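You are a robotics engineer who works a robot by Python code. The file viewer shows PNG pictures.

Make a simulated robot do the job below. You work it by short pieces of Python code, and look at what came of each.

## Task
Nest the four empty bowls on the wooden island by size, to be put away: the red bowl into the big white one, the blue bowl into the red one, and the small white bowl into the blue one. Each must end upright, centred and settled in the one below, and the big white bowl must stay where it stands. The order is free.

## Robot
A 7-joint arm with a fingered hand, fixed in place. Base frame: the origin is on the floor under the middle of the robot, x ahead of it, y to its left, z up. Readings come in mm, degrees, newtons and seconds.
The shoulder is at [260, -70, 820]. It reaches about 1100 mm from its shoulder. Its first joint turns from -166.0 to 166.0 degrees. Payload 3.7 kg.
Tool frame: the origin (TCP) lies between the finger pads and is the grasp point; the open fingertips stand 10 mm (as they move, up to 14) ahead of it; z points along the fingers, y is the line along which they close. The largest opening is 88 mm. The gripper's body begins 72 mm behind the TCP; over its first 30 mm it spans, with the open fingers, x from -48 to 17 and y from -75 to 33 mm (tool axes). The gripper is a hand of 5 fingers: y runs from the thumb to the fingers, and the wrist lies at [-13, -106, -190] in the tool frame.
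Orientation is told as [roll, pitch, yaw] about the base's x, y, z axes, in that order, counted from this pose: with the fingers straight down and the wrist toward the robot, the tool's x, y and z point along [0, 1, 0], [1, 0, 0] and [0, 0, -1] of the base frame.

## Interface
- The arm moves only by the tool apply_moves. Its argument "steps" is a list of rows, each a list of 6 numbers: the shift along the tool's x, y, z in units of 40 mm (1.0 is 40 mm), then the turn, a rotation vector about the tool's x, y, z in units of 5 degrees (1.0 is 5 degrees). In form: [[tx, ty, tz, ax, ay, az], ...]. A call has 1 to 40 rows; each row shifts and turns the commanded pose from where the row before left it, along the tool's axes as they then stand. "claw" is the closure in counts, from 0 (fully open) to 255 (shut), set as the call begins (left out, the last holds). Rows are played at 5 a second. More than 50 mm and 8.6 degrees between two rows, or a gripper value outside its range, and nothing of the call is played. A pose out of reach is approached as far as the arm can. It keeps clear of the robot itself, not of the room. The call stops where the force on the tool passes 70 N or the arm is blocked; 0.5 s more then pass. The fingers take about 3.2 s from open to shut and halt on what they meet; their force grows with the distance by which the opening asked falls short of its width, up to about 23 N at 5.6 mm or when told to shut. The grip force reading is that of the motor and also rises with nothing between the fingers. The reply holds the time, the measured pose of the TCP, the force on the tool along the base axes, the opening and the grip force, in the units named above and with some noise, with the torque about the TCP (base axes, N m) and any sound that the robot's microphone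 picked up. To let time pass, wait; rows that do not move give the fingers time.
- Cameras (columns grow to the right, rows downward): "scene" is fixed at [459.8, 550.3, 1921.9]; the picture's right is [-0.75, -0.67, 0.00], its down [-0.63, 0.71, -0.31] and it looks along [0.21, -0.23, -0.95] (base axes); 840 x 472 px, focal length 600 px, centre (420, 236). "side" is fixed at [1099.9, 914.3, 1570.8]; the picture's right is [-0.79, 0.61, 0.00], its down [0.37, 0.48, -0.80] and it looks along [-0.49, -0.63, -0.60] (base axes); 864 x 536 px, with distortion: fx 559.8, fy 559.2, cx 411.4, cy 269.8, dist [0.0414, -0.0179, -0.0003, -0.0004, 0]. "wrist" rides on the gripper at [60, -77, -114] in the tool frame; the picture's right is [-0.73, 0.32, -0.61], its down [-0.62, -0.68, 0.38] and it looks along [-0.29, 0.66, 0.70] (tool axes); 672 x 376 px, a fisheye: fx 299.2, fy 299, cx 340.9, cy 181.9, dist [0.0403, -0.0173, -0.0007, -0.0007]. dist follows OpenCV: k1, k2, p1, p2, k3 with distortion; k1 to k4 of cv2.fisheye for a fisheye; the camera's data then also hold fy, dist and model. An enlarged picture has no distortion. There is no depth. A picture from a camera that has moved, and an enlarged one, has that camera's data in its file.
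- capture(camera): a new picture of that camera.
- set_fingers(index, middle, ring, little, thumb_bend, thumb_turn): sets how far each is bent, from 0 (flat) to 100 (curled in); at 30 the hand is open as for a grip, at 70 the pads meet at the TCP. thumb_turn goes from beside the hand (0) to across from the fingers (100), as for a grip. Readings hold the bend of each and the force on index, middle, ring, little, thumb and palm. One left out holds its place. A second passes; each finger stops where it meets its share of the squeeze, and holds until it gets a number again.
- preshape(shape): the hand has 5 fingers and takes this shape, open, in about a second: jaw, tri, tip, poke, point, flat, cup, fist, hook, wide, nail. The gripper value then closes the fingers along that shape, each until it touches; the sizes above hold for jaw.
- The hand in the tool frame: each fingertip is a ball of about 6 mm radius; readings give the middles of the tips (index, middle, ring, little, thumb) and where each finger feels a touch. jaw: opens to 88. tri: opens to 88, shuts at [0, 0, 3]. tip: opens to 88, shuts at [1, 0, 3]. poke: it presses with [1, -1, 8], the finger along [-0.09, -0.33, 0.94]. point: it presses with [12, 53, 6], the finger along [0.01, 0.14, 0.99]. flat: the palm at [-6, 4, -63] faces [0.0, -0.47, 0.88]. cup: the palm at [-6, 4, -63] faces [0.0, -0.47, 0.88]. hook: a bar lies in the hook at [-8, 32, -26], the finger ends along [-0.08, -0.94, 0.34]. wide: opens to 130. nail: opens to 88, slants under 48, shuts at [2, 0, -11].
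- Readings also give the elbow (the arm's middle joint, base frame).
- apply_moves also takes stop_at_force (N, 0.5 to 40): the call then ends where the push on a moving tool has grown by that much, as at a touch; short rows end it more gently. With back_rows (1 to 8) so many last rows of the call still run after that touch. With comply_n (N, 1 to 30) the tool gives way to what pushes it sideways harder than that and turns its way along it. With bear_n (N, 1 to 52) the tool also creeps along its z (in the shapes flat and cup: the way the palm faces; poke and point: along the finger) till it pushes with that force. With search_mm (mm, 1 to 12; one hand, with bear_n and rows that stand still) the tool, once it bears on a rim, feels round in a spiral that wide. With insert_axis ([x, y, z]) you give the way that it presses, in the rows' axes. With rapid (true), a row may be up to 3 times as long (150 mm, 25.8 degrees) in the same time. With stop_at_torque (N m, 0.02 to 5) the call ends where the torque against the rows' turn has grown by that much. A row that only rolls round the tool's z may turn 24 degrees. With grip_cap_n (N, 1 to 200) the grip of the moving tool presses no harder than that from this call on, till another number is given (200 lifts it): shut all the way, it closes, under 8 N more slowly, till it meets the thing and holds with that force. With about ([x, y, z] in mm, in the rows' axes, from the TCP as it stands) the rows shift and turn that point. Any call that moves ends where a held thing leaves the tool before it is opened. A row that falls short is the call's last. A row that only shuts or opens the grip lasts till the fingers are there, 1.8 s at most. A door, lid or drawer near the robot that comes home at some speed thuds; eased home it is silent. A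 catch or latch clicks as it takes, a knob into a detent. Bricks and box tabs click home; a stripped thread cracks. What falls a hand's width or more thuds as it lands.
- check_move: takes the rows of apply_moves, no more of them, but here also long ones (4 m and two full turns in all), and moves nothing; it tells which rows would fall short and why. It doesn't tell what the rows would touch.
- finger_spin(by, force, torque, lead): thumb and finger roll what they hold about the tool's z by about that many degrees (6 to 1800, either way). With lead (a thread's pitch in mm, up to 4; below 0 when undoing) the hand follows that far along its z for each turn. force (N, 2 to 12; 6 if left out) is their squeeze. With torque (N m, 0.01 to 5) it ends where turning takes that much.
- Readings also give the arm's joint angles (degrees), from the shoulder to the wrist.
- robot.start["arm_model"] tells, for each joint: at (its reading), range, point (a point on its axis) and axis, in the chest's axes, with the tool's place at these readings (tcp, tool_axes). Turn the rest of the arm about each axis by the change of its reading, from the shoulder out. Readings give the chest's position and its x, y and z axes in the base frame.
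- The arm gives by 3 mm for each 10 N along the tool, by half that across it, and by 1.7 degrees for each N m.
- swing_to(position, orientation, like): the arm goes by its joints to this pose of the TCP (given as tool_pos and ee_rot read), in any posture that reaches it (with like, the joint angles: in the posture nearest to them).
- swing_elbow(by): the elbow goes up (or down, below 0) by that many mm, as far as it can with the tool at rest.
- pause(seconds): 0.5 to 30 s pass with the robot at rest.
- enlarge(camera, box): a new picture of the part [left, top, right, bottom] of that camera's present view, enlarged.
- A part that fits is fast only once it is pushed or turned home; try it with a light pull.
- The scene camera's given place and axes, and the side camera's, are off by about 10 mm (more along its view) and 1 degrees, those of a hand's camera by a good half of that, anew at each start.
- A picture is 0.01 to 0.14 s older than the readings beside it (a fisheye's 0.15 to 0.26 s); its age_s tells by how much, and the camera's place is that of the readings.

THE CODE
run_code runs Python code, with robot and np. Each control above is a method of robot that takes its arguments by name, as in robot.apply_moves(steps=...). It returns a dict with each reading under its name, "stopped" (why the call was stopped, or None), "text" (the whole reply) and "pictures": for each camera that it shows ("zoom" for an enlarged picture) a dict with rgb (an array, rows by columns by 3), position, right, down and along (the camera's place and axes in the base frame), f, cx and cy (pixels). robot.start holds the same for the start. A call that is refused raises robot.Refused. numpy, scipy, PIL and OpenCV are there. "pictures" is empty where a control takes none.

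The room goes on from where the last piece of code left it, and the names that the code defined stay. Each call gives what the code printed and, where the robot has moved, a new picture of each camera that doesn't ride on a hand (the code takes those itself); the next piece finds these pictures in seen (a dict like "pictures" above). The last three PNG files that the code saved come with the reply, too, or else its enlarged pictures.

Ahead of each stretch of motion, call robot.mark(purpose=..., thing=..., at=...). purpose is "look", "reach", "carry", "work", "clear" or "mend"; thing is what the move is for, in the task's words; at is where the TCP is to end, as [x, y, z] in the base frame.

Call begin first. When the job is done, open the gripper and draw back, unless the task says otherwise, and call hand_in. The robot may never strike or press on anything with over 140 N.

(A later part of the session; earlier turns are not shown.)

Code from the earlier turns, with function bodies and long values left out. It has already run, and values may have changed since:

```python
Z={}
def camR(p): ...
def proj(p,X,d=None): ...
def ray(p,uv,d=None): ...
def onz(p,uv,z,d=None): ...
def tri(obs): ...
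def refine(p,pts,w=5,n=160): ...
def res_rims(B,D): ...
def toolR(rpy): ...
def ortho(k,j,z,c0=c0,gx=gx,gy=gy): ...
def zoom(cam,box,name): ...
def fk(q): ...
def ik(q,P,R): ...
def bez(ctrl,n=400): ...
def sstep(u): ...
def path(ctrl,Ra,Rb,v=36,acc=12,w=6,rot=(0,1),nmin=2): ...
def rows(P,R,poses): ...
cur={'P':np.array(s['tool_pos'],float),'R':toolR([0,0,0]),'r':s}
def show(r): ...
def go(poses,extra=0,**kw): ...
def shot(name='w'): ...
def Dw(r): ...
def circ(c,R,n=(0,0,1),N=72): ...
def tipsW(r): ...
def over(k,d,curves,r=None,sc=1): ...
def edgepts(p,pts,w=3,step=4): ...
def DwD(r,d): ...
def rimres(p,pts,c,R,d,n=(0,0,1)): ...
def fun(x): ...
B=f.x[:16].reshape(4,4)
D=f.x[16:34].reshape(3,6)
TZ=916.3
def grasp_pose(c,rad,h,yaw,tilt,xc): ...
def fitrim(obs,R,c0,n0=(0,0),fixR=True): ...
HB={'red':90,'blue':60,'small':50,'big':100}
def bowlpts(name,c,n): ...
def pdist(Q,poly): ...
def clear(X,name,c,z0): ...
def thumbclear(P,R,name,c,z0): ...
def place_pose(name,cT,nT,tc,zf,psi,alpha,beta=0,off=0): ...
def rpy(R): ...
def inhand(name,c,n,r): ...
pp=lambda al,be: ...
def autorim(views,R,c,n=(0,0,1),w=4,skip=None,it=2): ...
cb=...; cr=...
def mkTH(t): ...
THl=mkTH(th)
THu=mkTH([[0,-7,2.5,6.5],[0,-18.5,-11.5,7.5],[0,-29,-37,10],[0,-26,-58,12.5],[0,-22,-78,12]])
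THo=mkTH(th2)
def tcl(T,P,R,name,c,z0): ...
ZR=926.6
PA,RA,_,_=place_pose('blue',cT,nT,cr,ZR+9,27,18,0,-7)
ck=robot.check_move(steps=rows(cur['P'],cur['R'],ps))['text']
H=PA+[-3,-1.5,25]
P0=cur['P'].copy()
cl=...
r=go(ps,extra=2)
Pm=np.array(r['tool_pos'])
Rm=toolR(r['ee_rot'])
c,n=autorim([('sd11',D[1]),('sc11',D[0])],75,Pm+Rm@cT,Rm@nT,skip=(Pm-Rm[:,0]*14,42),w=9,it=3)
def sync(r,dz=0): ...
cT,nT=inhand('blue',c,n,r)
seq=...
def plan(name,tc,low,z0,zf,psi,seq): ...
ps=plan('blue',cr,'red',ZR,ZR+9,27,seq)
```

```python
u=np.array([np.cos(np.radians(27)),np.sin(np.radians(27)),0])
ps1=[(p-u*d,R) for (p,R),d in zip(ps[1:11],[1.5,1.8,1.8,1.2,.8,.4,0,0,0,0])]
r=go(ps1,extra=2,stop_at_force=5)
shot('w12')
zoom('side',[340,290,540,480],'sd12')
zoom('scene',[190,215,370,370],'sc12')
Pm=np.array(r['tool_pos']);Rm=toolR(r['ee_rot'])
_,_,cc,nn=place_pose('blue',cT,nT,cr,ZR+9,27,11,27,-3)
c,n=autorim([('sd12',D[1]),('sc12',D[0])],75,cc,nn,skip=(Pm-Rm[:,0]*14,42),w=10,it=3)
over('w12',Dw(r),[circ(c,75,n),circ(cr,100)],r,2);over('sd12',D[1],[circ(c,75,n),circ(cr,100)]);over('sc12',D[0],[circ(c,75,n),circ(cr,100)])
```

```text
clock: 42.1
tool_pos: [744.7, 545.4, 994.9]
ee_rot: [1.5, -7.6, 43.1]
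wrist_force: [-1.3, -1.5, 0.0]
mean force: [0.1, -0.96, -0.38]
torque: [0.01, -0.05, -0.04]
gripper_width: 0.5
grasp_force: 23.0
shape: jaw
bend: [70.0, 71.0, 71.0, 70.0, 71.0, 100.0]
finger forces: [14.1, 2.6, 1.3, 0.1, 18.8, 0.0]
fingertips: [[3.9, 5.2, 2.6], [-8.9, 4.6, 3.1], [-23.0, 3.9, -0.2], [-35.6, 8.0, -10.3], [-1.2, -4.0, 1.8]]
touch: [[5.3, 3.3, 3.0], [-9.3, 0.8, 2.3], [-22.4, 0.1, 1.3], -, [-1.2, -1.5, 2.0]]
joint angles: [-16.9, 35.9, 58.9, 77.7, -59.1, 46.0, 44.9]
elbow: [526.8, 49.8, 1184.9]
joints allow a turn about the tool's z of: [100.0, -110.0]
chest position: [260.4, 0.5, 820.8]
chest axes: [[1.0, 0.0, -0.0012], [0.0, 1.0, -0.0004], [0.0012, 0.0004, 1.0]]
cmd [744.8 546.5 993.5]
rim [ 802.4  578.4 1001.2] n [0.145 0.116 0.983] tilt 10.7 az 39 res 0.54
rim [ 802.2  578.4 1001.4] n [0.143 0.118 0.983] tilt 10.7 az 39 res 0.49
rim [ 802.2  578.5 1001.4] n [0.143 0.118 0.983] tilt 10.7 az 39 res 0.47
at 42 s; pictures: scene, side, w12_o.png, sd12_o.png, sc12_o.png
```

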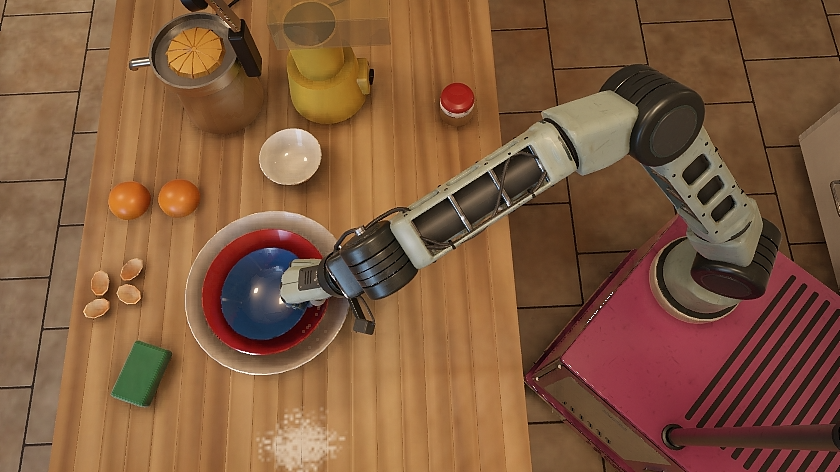

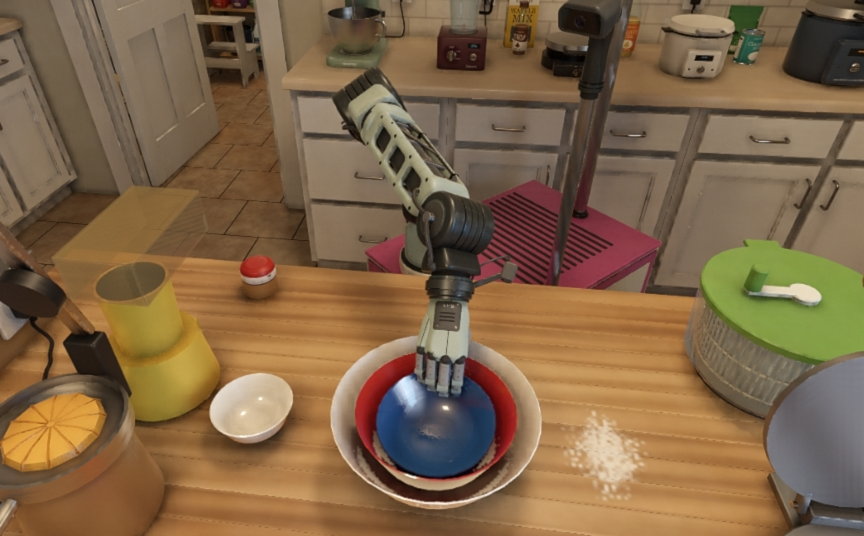

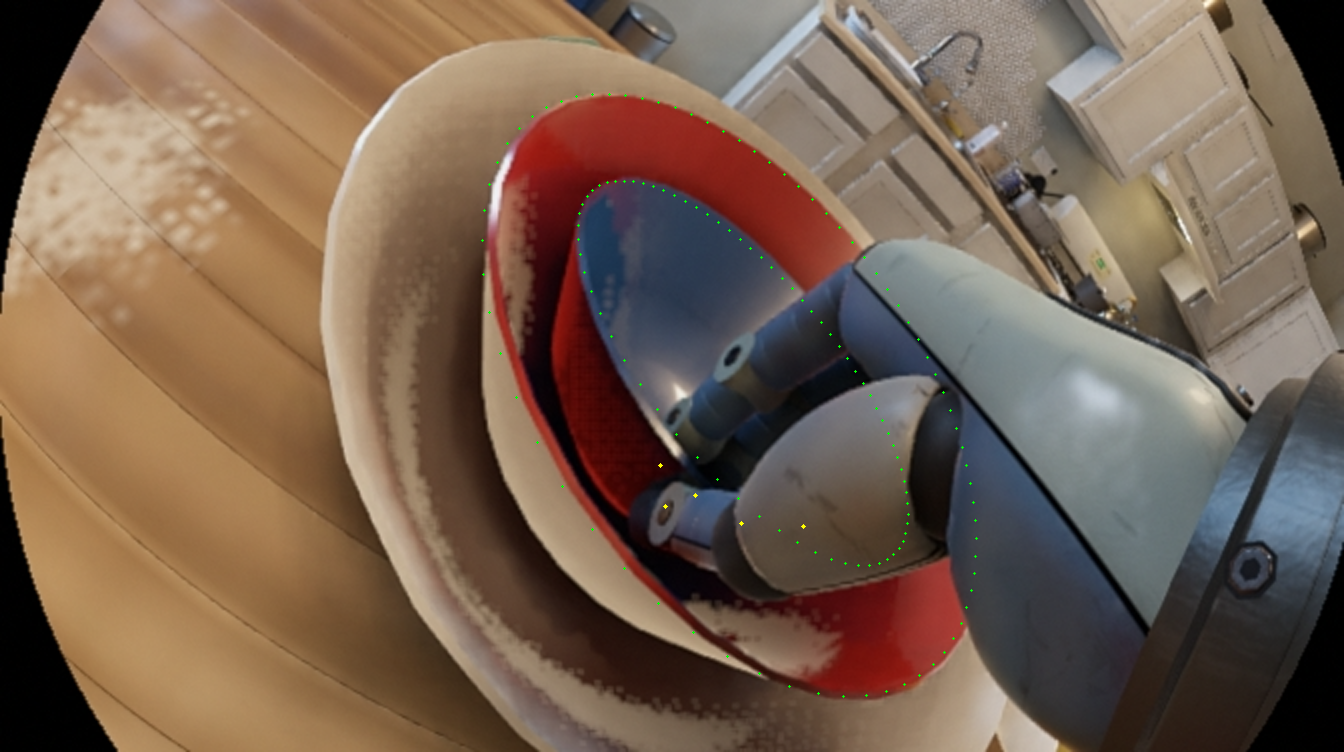

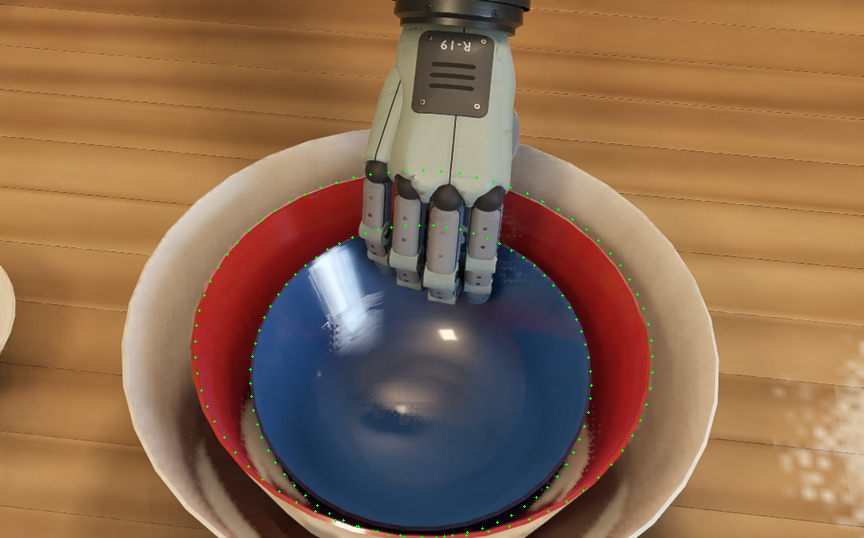

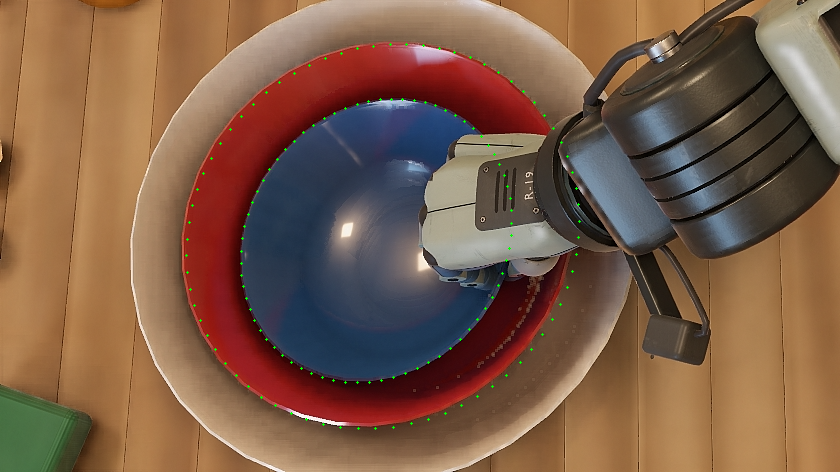

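```python
cr,nr=autorim([('sd12',D[1]),('sc12',D[0])],100,cr+[2,0,0],skip=(Pm-Rm[:,0]*14,62),w=7,it=2)
a=edgepts(Z['sd12'],[(358,237),(320,256),(285,288),(261,330),(252,380),(261,432),(290,482),(345,518),(405,530),(470,522),(530,490),(574,440),(590,380),(580,322),(548,276),(505,246)],3)
b=edgepts(Z['sc12'],[(478,130),(445,108),(395,100),(340,110),(288,145),(255,195),(241,255),(251,315),(285,360),(330,379),(365,382),(410,374),(455,348),(490,305)],3)
c,n=fitrim([('sd12',D[1],a),('sc12',D[0],b)],75,c,(.1,.1))
cT,nT=inhand('blue',c,n,r)
print('red foot',cr-90*nr, 'thumb',[tcl(T,Pm,Rm,'red',cr,ZR) for T in (THl,THu,THo)], 'clear',clear(bowlpts('blue',c,n),'red',cr,ZR).min())
ps=plan('blue',cr,'red',ZR,ZR+9,28,[(-4,10,2,0),(-3,9,5,0),(-2,8,8,0),(-1,7,11,0),(0,6,13,0),(0,5,14,0),(0,4,16,0)])
```

```text
rim [ 798.7  573.5 1016.5] n [-0.    -0.007  1.   ] tilt 0.4 az -92 res 0.3
rim [ 798.7  573.5 1016.4] n [ 0.001 -0.005  1.   ] tilt 0.3 az -74 res 0.29
rim [ 801.5  577.3 1002.3] n [0.135 0.074 0.988] tilt 8.8 az 29 res 0.21
foot [793.4 572.9 943. ] lowest [822.2 589.7 937.8]
[-15.5  63.7   0.7] [-0.013  0.278 -0.96 ]
rim at x=0 [  0.2  -6.7 -19.9] depth 17.3
red foot [798.60257595 573.91879359 926.40762675] thumb [6.3, -0.6, -2.7] clear 2.20893739063456
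-4 10 2 [747.2 546.1 994.5] [ 2.2 -4.5 41.7] wall 4.2 thumb [10.0, 3.3, 1.0] 
-3 9 5 [747.2 546.1 993. ] [ 2.6 -2.6 41.6] wall 4.1 thumb [10.4, 3.9, 1.5] 
-2 8 8 [747.2 546.1 991.4] [ 3.1 -0.6 41.6] wall 4.1 thumb [11.0, 4.6, 2.0] 
-1 7 11 [747.2 546.1 989.8] [ 3.6  1.3 41.6] wall 4.1 thumb [11.7, 5.3, 2.2] 
0 6 13 [747.3 546.1 988.2] [ 3.8  2.3 41.6] wall 4.1 thumb [11.8, 5.5, 2.0] 
0 5 14 [746.5 545.7 986.6] [ 3.8  2.3 41.6] wall 4.7 thumb [10.3, 4.0, 0.6] 
0 4 16 [745.7 545.3 985. ] [ 4.1  3.3 41.6] wall 5.4 thumb [9.6, 3.2, -0.5]
at 42 s; pictures: none, as the robot has not moved
```

```python
ps=plan('blue',cr,'red',ZR,ZR+9,28,[(-4.5,8.6,2,0),(-3.6,7.8,5,0),(-2.6,6.8,8.5,0),(-1.7,5.8,12,0),(-1,5,14.5,0),(-.7,4.6,15.5,0)])
robot.mark(purpose='carry',thing='blue bowl',at=ps[-1][0].round(1).tolist())
r=go(ps,extra=2,stop_at_force=4,grip_cap_n=9)
shot('w13')
zoom('side',[340,290,540,490],'sd13')
zoom('scene',[190,215,370,370],'sc13')
```

```text
-4.5 8.6 2 [745.5 545.2 992.3] [ 1.8 -5.9 41.7] wall 5.4 thumb [6.1, -0.3, -2.8] 
-3.6 7.8 5 [745.6 545.2 991.1] [ 2.4 -3.7 41.7] wall 5.3 thumb [7.0, 0.7, -1.8] 
-2.6 6.8 8.5 [745.6 545.3 989.5] [ 3.  -1.3 41.6] wall 5.3 thumb [8.0, 1.8, -0.7] 
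-1.7 5.8 12 [745.6 545.3 987.9] [ 3.5  1.1 41.6] wall 5.4 thumb [9.1, 2.8, -0.3] 
-1 5 14.5 [745.6 545.2 986.6] [ 3.9  2.8 41.6] wall 5.4 thumb [9.7, 3.4, -0.2] 
-0.7 4.6 15.5 [745.5 545.2 986. ] [ 4.1  3.4 41.7] wall 5.5 thumb [9.9, 3.5, -0.2] 
clock: 43.9
tool_pos: [742.9, 544.3, 988.3]
ee_rot: [3.9, 3.0, 41.8]
wrist_force: [-0.4, -1.4, 1.5]
mean force: [-0.65, -0.82, 1.94]
torque: [0.04, -0.18, -0.03]
gripper_width: 2.3
grasp_force: 8.9
shape: jaw
bend: [70.0, 70.0, 70.0, 70.0, 70.0, 100.0]
finger forces: [7.8, 1.0, 1.3, 0.0, 10.4, 0.0]
fingertips: [[3.6, 6.1, 3.1], [-9.6, 7.2, 1.8], [-23.8, 5.1, 0.7], [-35.7, 6.6, -10.2], [-1.3, -6.8, 1.5]]
touch: [[4.7, 3.4, 4.4], [-9.1, 2.1, 3.8], [-22.8, 1.5, 1.5], -, [0.4, -8.6, -17.4]]
joint angles: [-19.3, 40.6, 60.6, 69.1, -51.7, 58.3, 38.5]
elbow: [548.1, 67.3, 1159.3]
joints allow a turn about the tool's z of: [90.0, -100.0]
chest position: [260.3, 0.5, 820.8]
chest axes: [[1.0, 0.0, -0.0011], [0.0, 1.0, -0.0004], [0.0011, 0.0004, 1.0]]
cmd [745.5 545.2 986. ]
at 44 s; pictures: scene, side, w13.png, sd13.png, sc13.png
```

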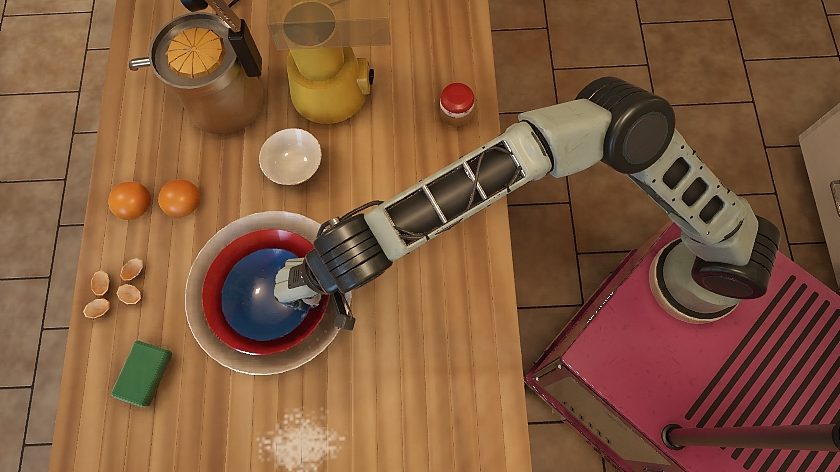

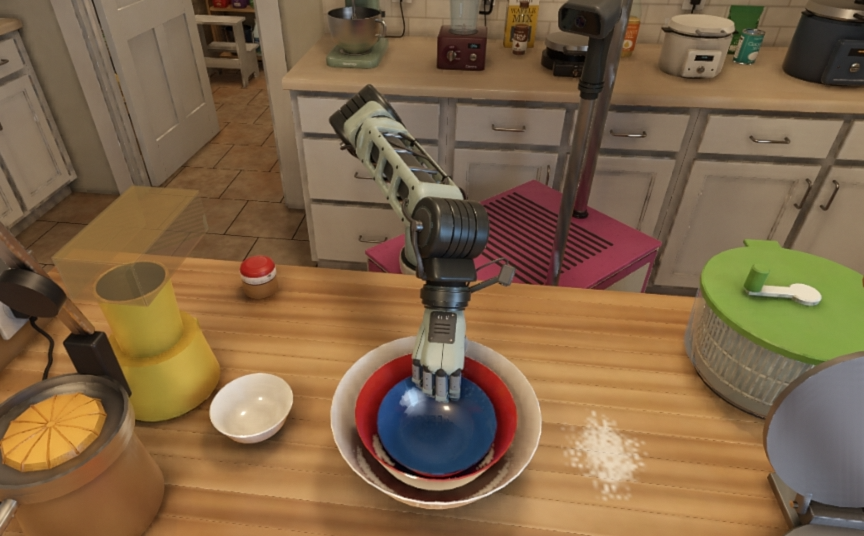

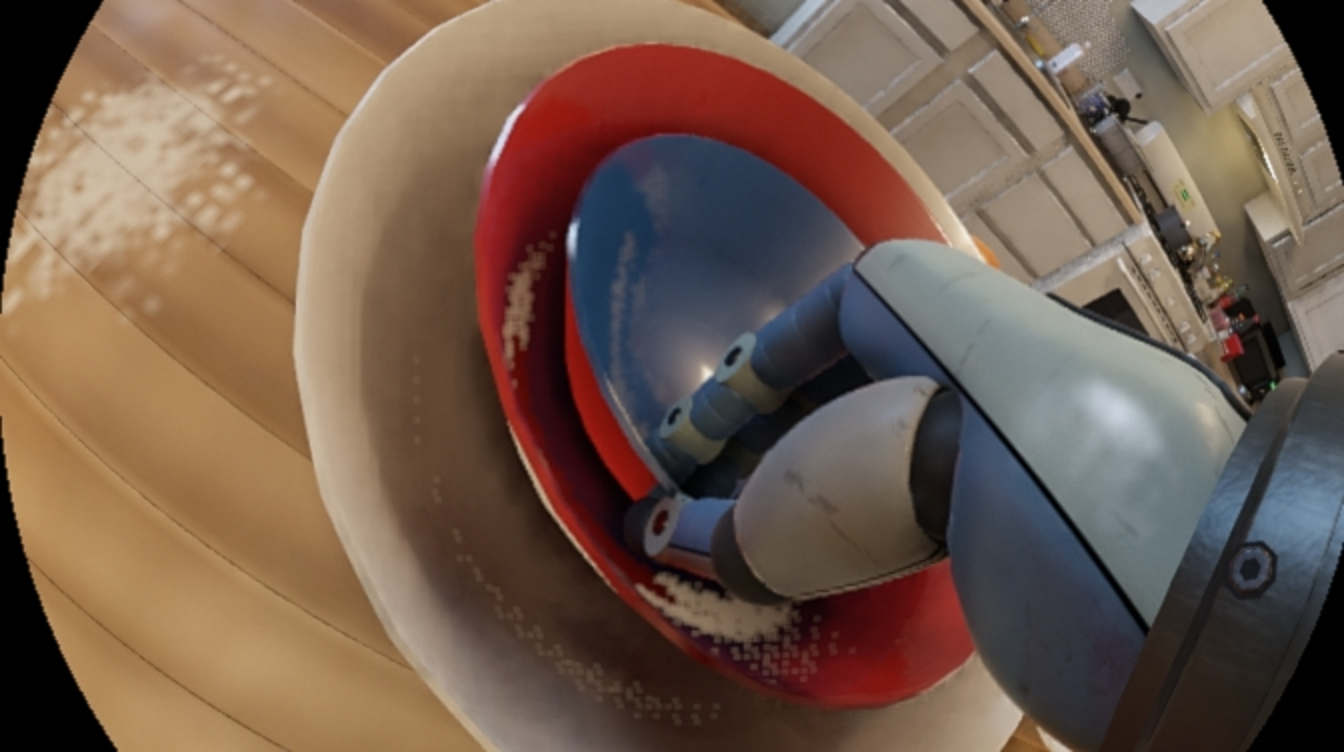

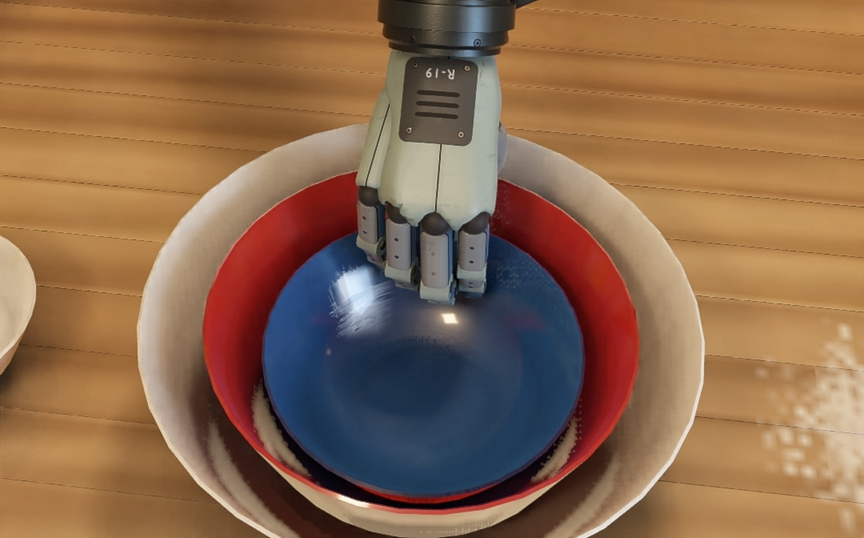

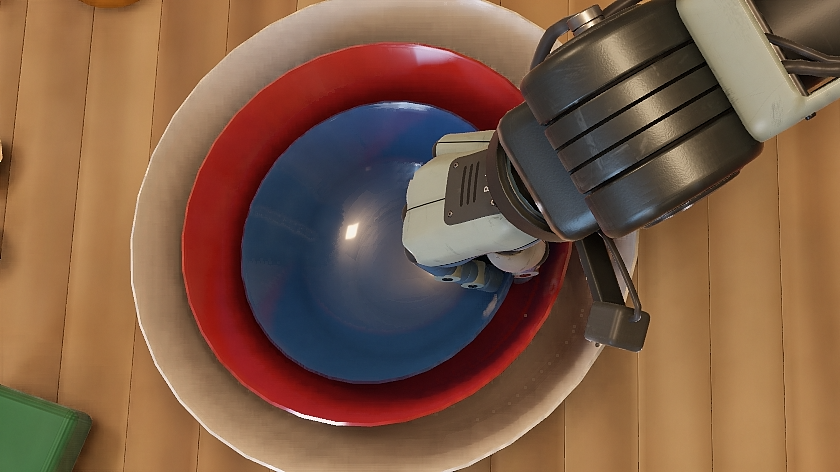

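```python
a=edgepts(Z['sd13'],[(355,233),(322,250),(292,278),(270,315),(262,360),(271,410),(298,455),(350,486),(420,498),(480,487),(535,456),(571,412),(585,360),(575,310),(545,268),(497,236)],3)
b=edgepts(Z['sc13'],[(475,127),(445,110),(397,102),(340,111),(288,147),(256,195),(242,255),(252,315),(286,360),(330,379),(370,383),(415,375),(460,350),(497,305)],3)
c,n=fitrim([('sd13',D[1],a),('sc13',D[0],b)],75,c,(.1,.1))
cT,nT=inhand('blue',c,n,r)
if np.linalg.norm((c-60*n)[:2]-cr[:2])<6:
    robot.mark(purpose='clear',thing='blue bowl',at=[728,530,1045])
    r=robot.set_fingers(index=61,middle=61,ring=61,little=60); print(r['text'])
shot('w14')
zoom('side',[340,290,540,490],'sd14')
zoom('scene',[190,215,370,370],'sc14')
```

```text
rim [ 799.5  576.7 1000.5] n [0.077 0.038 0.996] tilt 4.9 az 27 res 0.26
foot [794.9 574.4 940.7] lowest [824.  591.2 937.8]
[-12.5  63.1 -16.4] [ 0.045  0.03  -0.999]
rim at x=0 [  0.2 -10.8 -18.1] depth 17.8
clock: 45.3
tool_pos: [742.7, 544.8, 986.7]
ee_rot: [3.9, 3.2, 41.8]
wrist_force: [-0.5, -0.9, -1.4]
mean force: [-0.8, -0.35, 0.12]
torque: [0.01, 0.02, 0.0]
gripper_width: 8.5
grasp_force: 0.6
shape: fingers
bend: [61.0, 61.0, 62.0, 60.0, 72.0, 100.0]
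finger forces: [0.1, 0.0, 0.0, 0.1, 0.8, 0.0]
fingertips: [[4.0, 15.6, 3.4], [-8.1, 15.8, 1.8], [-23.9, 15.1, 0.7], [-36.2, 18.8, -10.2], [-1.7, -6.5, 2.7]]
touch: [-, -, -, -, [-0.1, -8.2, -17.0]]
joint angles: [-19.3, 40.7, 60.6, 69.0, -51.5, 58.5, 38.3]
elbow: [550.5, 71.5, 1162.0]
chest position: [260.4, 0.5, 820.7]
chest axes: [[1.0, 0.0, -0.0012], [0.0, 1.0, -0.0005], [0.0012, 0.0005, 1.0]]
at 45 s; pictures: scene, side, w14.png, sd14.png, sc14.png
```

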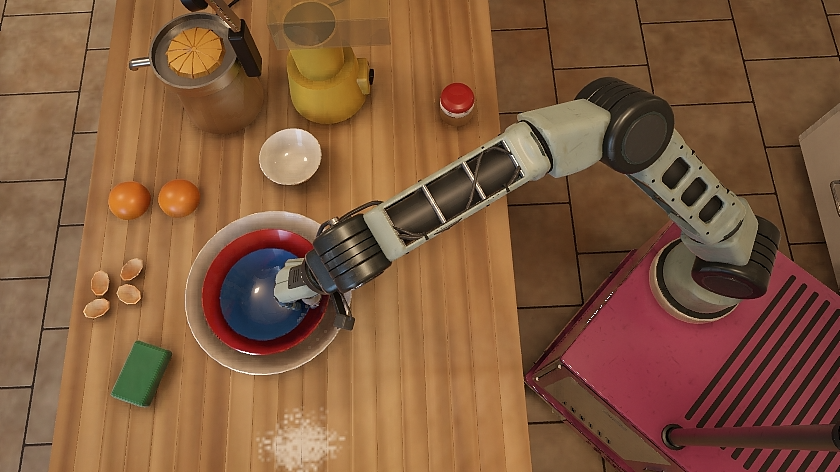

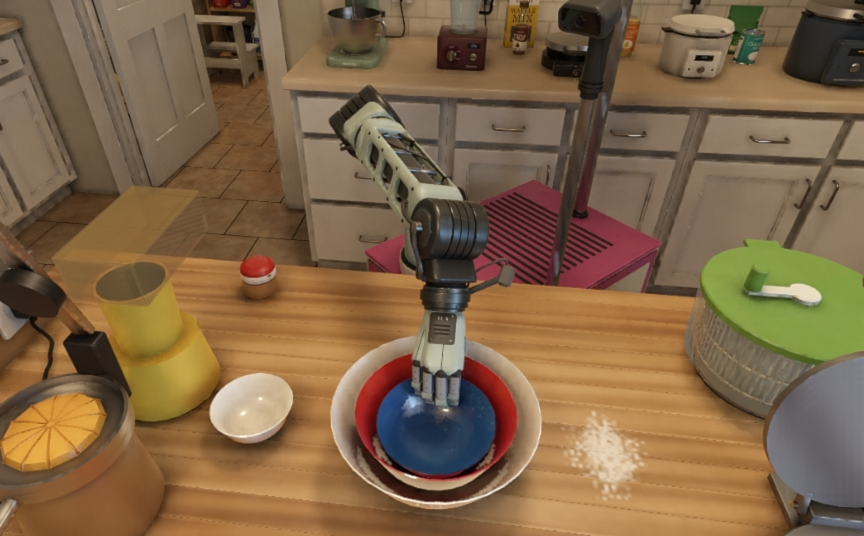

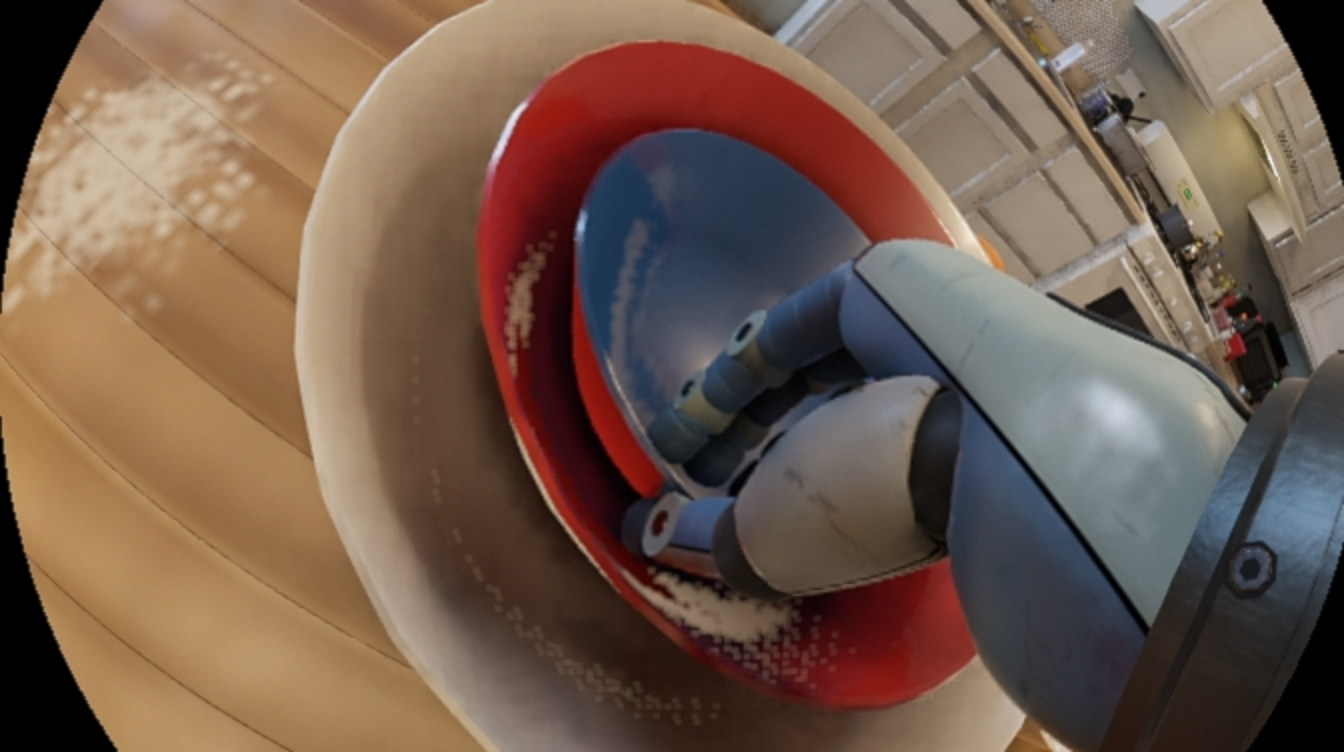

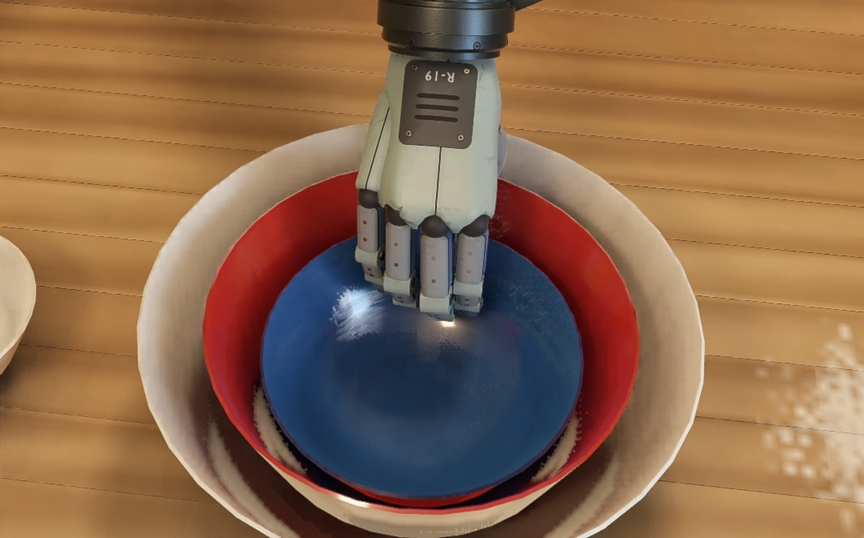

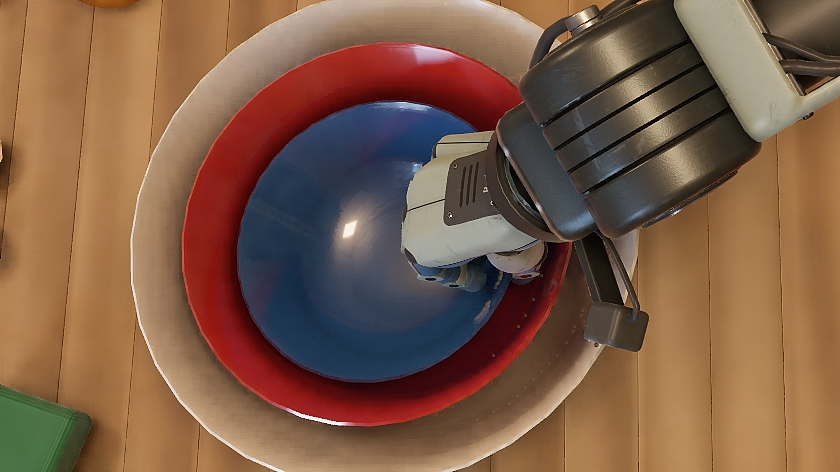

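```python
sync(r)
P0,Rc=cur['P'].copy(),cur['R'].copy()
out=[(P0+Rc@np.array([0,y,z]),Rc) for y,z in ((-1.5,-.5),(-4,-2.5),(-7,-6),(-10.5,-11),(-14,-18),(-17,-28),(-18.5,-41),(-18.5,-55))]
G,RG=grasp_pose(B[2],47,32.5,30,22,-9)
pre=G-RG[:,2]*50
P1=out[-1][0]
ps=out+path([P1,P1+[10,-10,30],pre-RG[:,2]*85,pre],Rc,RG,v=32,acc=14,rot=(.05,.9))
THn=mkTH([[-1.7,-6.5,2.7,6.5],[0,-13.5,-13,7.5],[0,-21.7,-37,10],[0,-22,-58,12.5],[0,-22,-78,12]])
ft=np.array(r['fingertips'])[:4]
cl=[(tcl(THn,p,R,'red',cr,ZR),tcl(THn,p,R,'big',cb,TZ),round(float(clear(p+ft@R.T,'blue',[796,574.5],937.8).min()-6.5)),round(float(clear(p+ft@R.T,'red',cr,ZR).min()-6.5))) for p,R in ps];print(cl)
ck=robot.check_move(steps=rows(cur['P'],cur['R'],ps))['text'];print(ck)
if ck.startswith('every row') and np.min(cl)>1.5 and np.min(cl[9:])>15:
    robot.mark(purpose='reach',thing='small white bowl',at=G.round(1).tolist())
    r=go(ps)
    shot('w15')
    zoom('side',[320,290,560,520],'sd15')
    zoom('scene',[165,195,385,390],'sc15')
    cb,nb=autorim([('sd15',D[1]),('sc15',D[0])],130,cb,w=5,it=1)
    cr,nr=autorim([('sd15',D[1]),('sc15',D[0])],100,cr,w=5,it=1)
    cu,nu=autorim([('sd15',D[1]),('sc15',D[0])],75,np.array([796.5,574.5,997.5]),w=5)
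    over('w15',Dw(r),[circ(B[2],55)],r,2)
```

```text
[(5.8, 31.8, 9, 23), (4.4, 32.0, 8, 23), (3.3, 31.5, 7, 22), (2.4, 31.0, 7, 21), (2.3, 31.4, 7, 21), (4.3, 33.8, 11, 23), (9.4, 38.9, 22, 27), (20.7, 45.9, 36, 34), (25.9, 49.1, 42, 37), (31.9, 51.6, 48, 37), (34.5, 46.3, 53, 35), (38.4, 37.8, 59, 36), (49.4, 34.3, 72, 42), (66.7, 41.2, 91, 58), (87.4, 57.5, 111, 79), (109.1, 77.5, 132, 101), (128.3, 96.3, 150, 121), (135.0, 103.0, 156, 129), (135.4, 103.3, 157, 131)]
every row is in reach
fingertips at the last pose, as now bent (base frame): [[917.0, 368.0, 999.0], [922.0, 358.0, 1000.0], [929.0, 343.0, 1000.0], [935.0, 333.0, 1012.0], [901.0, 353.0, 990.0]]
clock: 49.5
tool_pos: [903.6, 356.1, 994.6]
ee_rot: [0.2, -21.7, 30.0]
wrist_force: [-0.1, 0.0, 0.1]
torque: [0.03, -0.01, 0.0]
gripper_width: 8.5
grasp_force: 0.1
shape: fingers
bend: [61.0, 61.0, 61.0, 60.0, 73.0, 100.0]
finger forces: [0.1, 0.1, 0.1, 0.0, 0.0, 0.1]
fingertips: [[4.7, 15.9, 3.3], [-8.3, 15.4, 2.5], [-23.5, 16.5, 1.6], [-36.2, 18.8, -10.2], [-1.7, -6.5, 2.7]]
joint angles: [1.0, 26.4, 47.9, 90.9, -70.9, 22.6, 59.3]
elbow: [496.7, -41.9, 1225.9]
joints allow a turn about the tool's z of: [150.0, -140.0]
chest position: [260.4, 0.1, 820.7]
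chest axes: [[1.0, -0.0001, -0.0012], [0.0001, 1.0, -0.0001], [0.0012, 0.0001, 1.0]]
cmd [902.9 356.5 995.2]
rim [ 796.7  570.5 1016.7] n [-0.002 -0.004  1.   ] tilt 0.3 az -118 res 0.18
rim [ 798.7  573.5 1016.8] n [-0.    -0.007  1.   ] tilt 0.4 az -94 res 0.33
rim [798.  576.  998.2] n [ 0.003 -0.     1.   ] tilt 0.2 az -8 res 0.13
rim [798.  576.  998.2] n [ 0.003 -0.     1.   ] tilt 0.2 az -2 res 0.13
at 50 s; pictures: scene, side, sd15.png, sc15.png, w15_o.png
```

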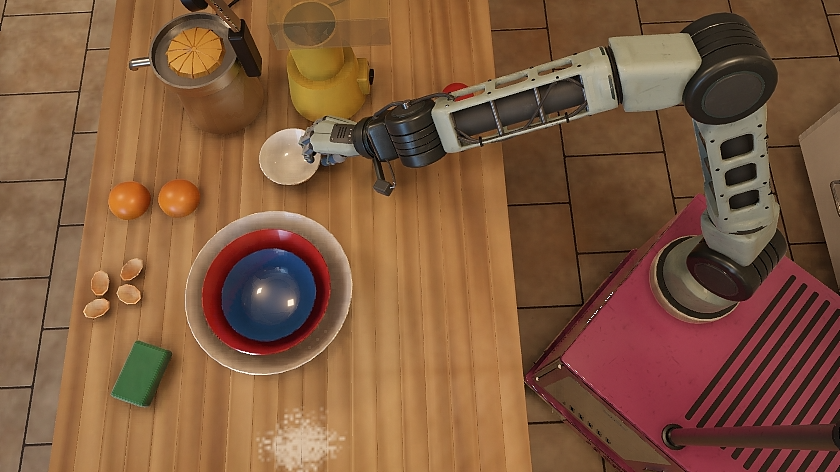

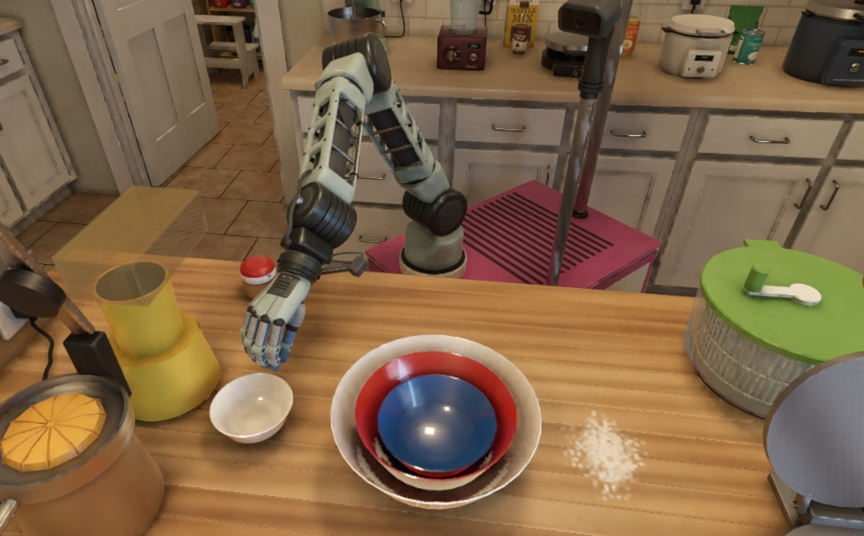

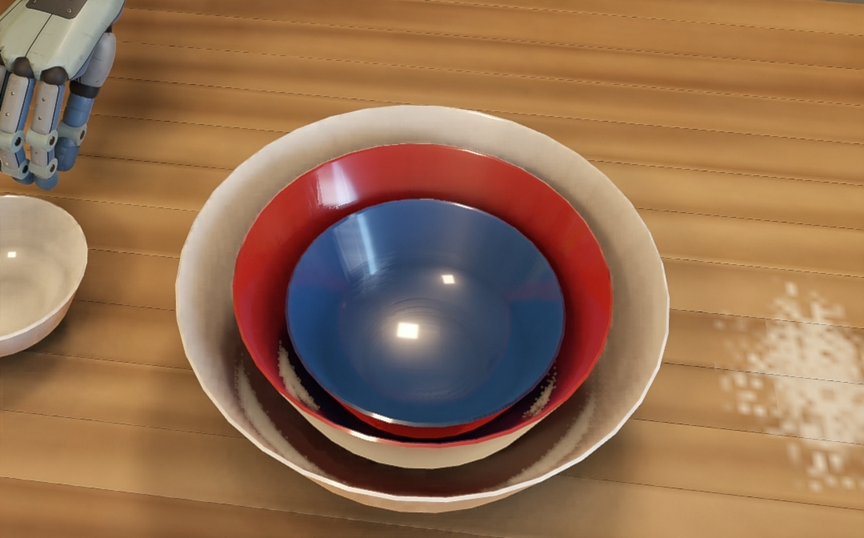

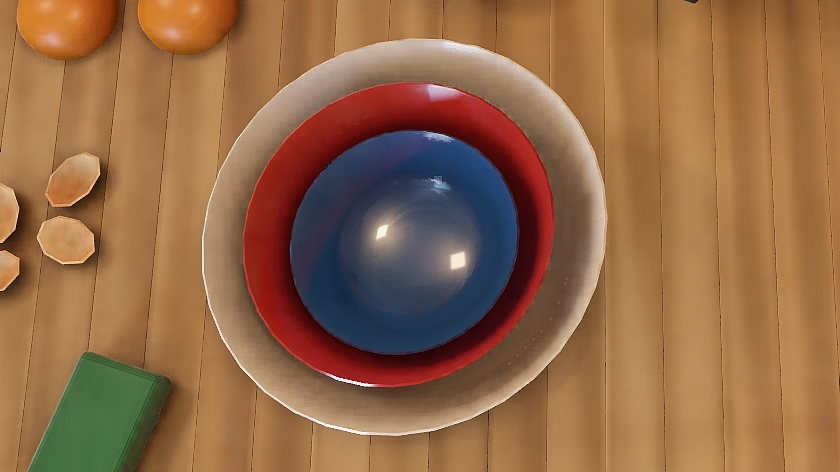

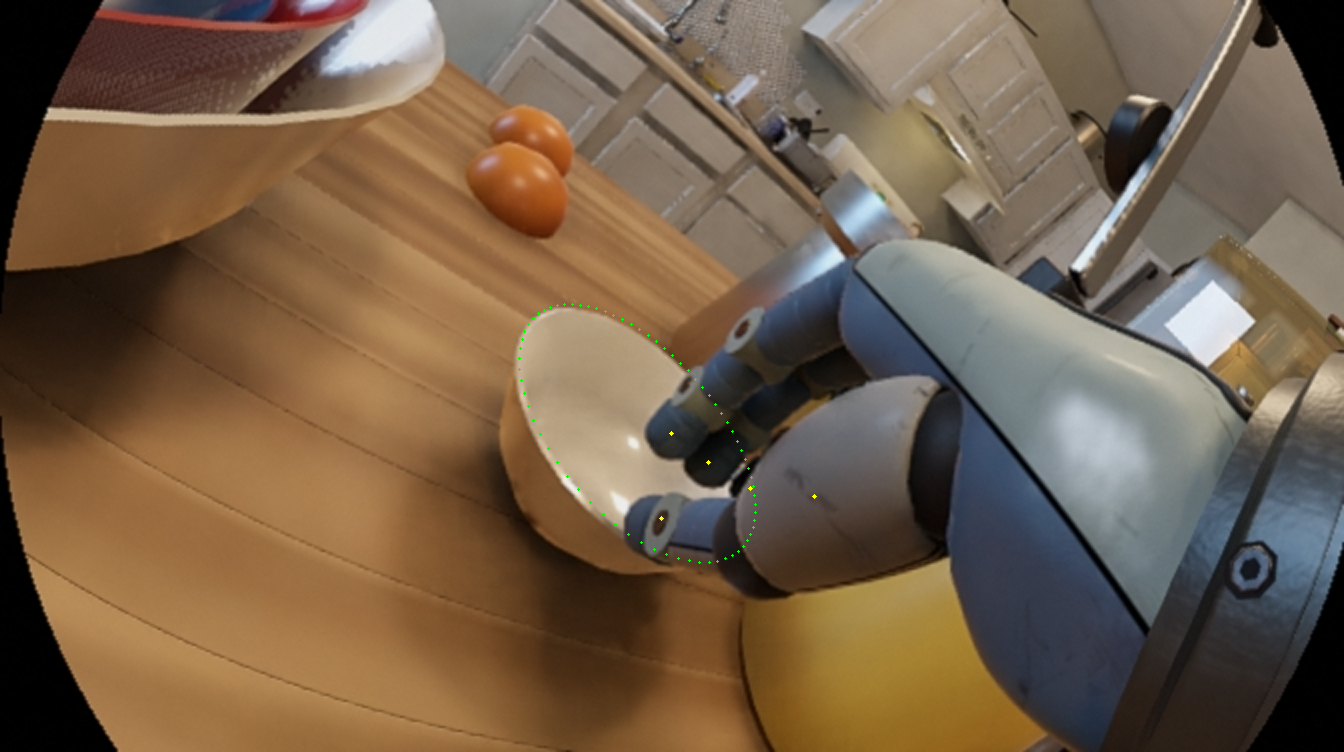

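```python
sync(r)
G,RG=grasp_pose(B[2],47,32.5,30,24,-9)
ps=path([cur['P'],G],cur['R'],RG,v=11,acc=3)
robot.mark(purpose='reach',thing='small white bowl',at=G.round(1).tolist())
r=go(ps,claw=185,grip_cap_n=200)
if not r['stopped'] and max(r['finger forces'])<1.5 and np.linalg.norm(np.array(r['tool_pos'])-G)<3 and r['shape']=='jaw':
    r=go([],extra=1,claw=255)
shot('w16')
zoom('side',[180,300,350,460],'sd16')
zoom('scene',[240,100,380,210],'sc16')
```

```text
clock: 51.4
tool_pos: [919.2, 366.9, 949.5]
ee_rot: [-0.3, -23.9, 30.1]
wrist_force: [0.9, -0.3, -0.4]
torque: [-0.01, -0.02, 0.01]
gripper_width: 22.6
grasp_force: 0.0
shape: jaw
bend: [59.0, 59.0, 59.0, 59.0, 60.0, 100.0]
finger forces: [0.0, 0.0, 0.0, 0.0, 0.0, 0.0]
fingertips: [[5.0, 18.1, 2.5], [-8.9, 18.2, 2.6], [-22.9, 18.2, 1.2], [-35.8, 20.2, -10.8], [-0.5, -19.4, 2.6]]
joint angles: [-5.1, 28.5, 39.7, 92.7, -89.8, 18.1, 78.7]
elbow: [505.4, -18.4, 1211.4]
joints allow a turn about the tool's z of: [160.0, -10.0]
chest position: [260.4, 0.2, 820.7]
chest axes: [[1.0, 0.0, -0.0012], [0.0, 1.0, -0.0002], [0.0012, 0.0002, 1.0]]
cmd [919.2 365.9 948.8]
clock: 52.7
tool_pos: [919.2, 367.0, 949.9]
ee_rot: [-0.2, -23.9, 30.1]
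wrist_force: [-0.5, 0.6, -0.3]
mean force: [-0.1, 0.26, 0.22]
torque: [-0.01, 0.0, 0.05]
gripper_width: 0.0
grasp_force: 17.1
shape: jaw
bend: [69.0, 70.0, 70.0, 65.0, 70.0, 100.0]
finger forces: [5.2, 1.2, 1.9, 0.2, 8.4, 0.0]
fingertips: [[4.6, 5.6, 3.8], [-9.4, 5.0, 3.5], [-21.8, 5.1, 1.2], [-35.4, 13.2, -10.0], [-0.4, -5.0, 3.1]]
touch: [[4.9, 2.0, 4.2], [-9.3, 1.7, 3.2], [-24.7, 3.2, 1.3], -, [0.1, -1.4, 2.6]]
joint angles: [-5.1, 28.6, 39.7, 92.7, -89.6, 18.1, 78.6]
elbow: [505.4, -18.4, 1211.4]
joints allow a turn about the tool's z of: [160.0, -10.0]
chest position: [260.4, 0.3, 820.8]
chest axes: [[1.0, 0.0, -0.0012], [0.0, 1.0, -0.0002], [0.0012, 0.0002, 1.0]]
cmd [919.2 365.9 948.8]
at 53 s; pictures: scene, side, w16.png, sd16.png, sc16.png
```

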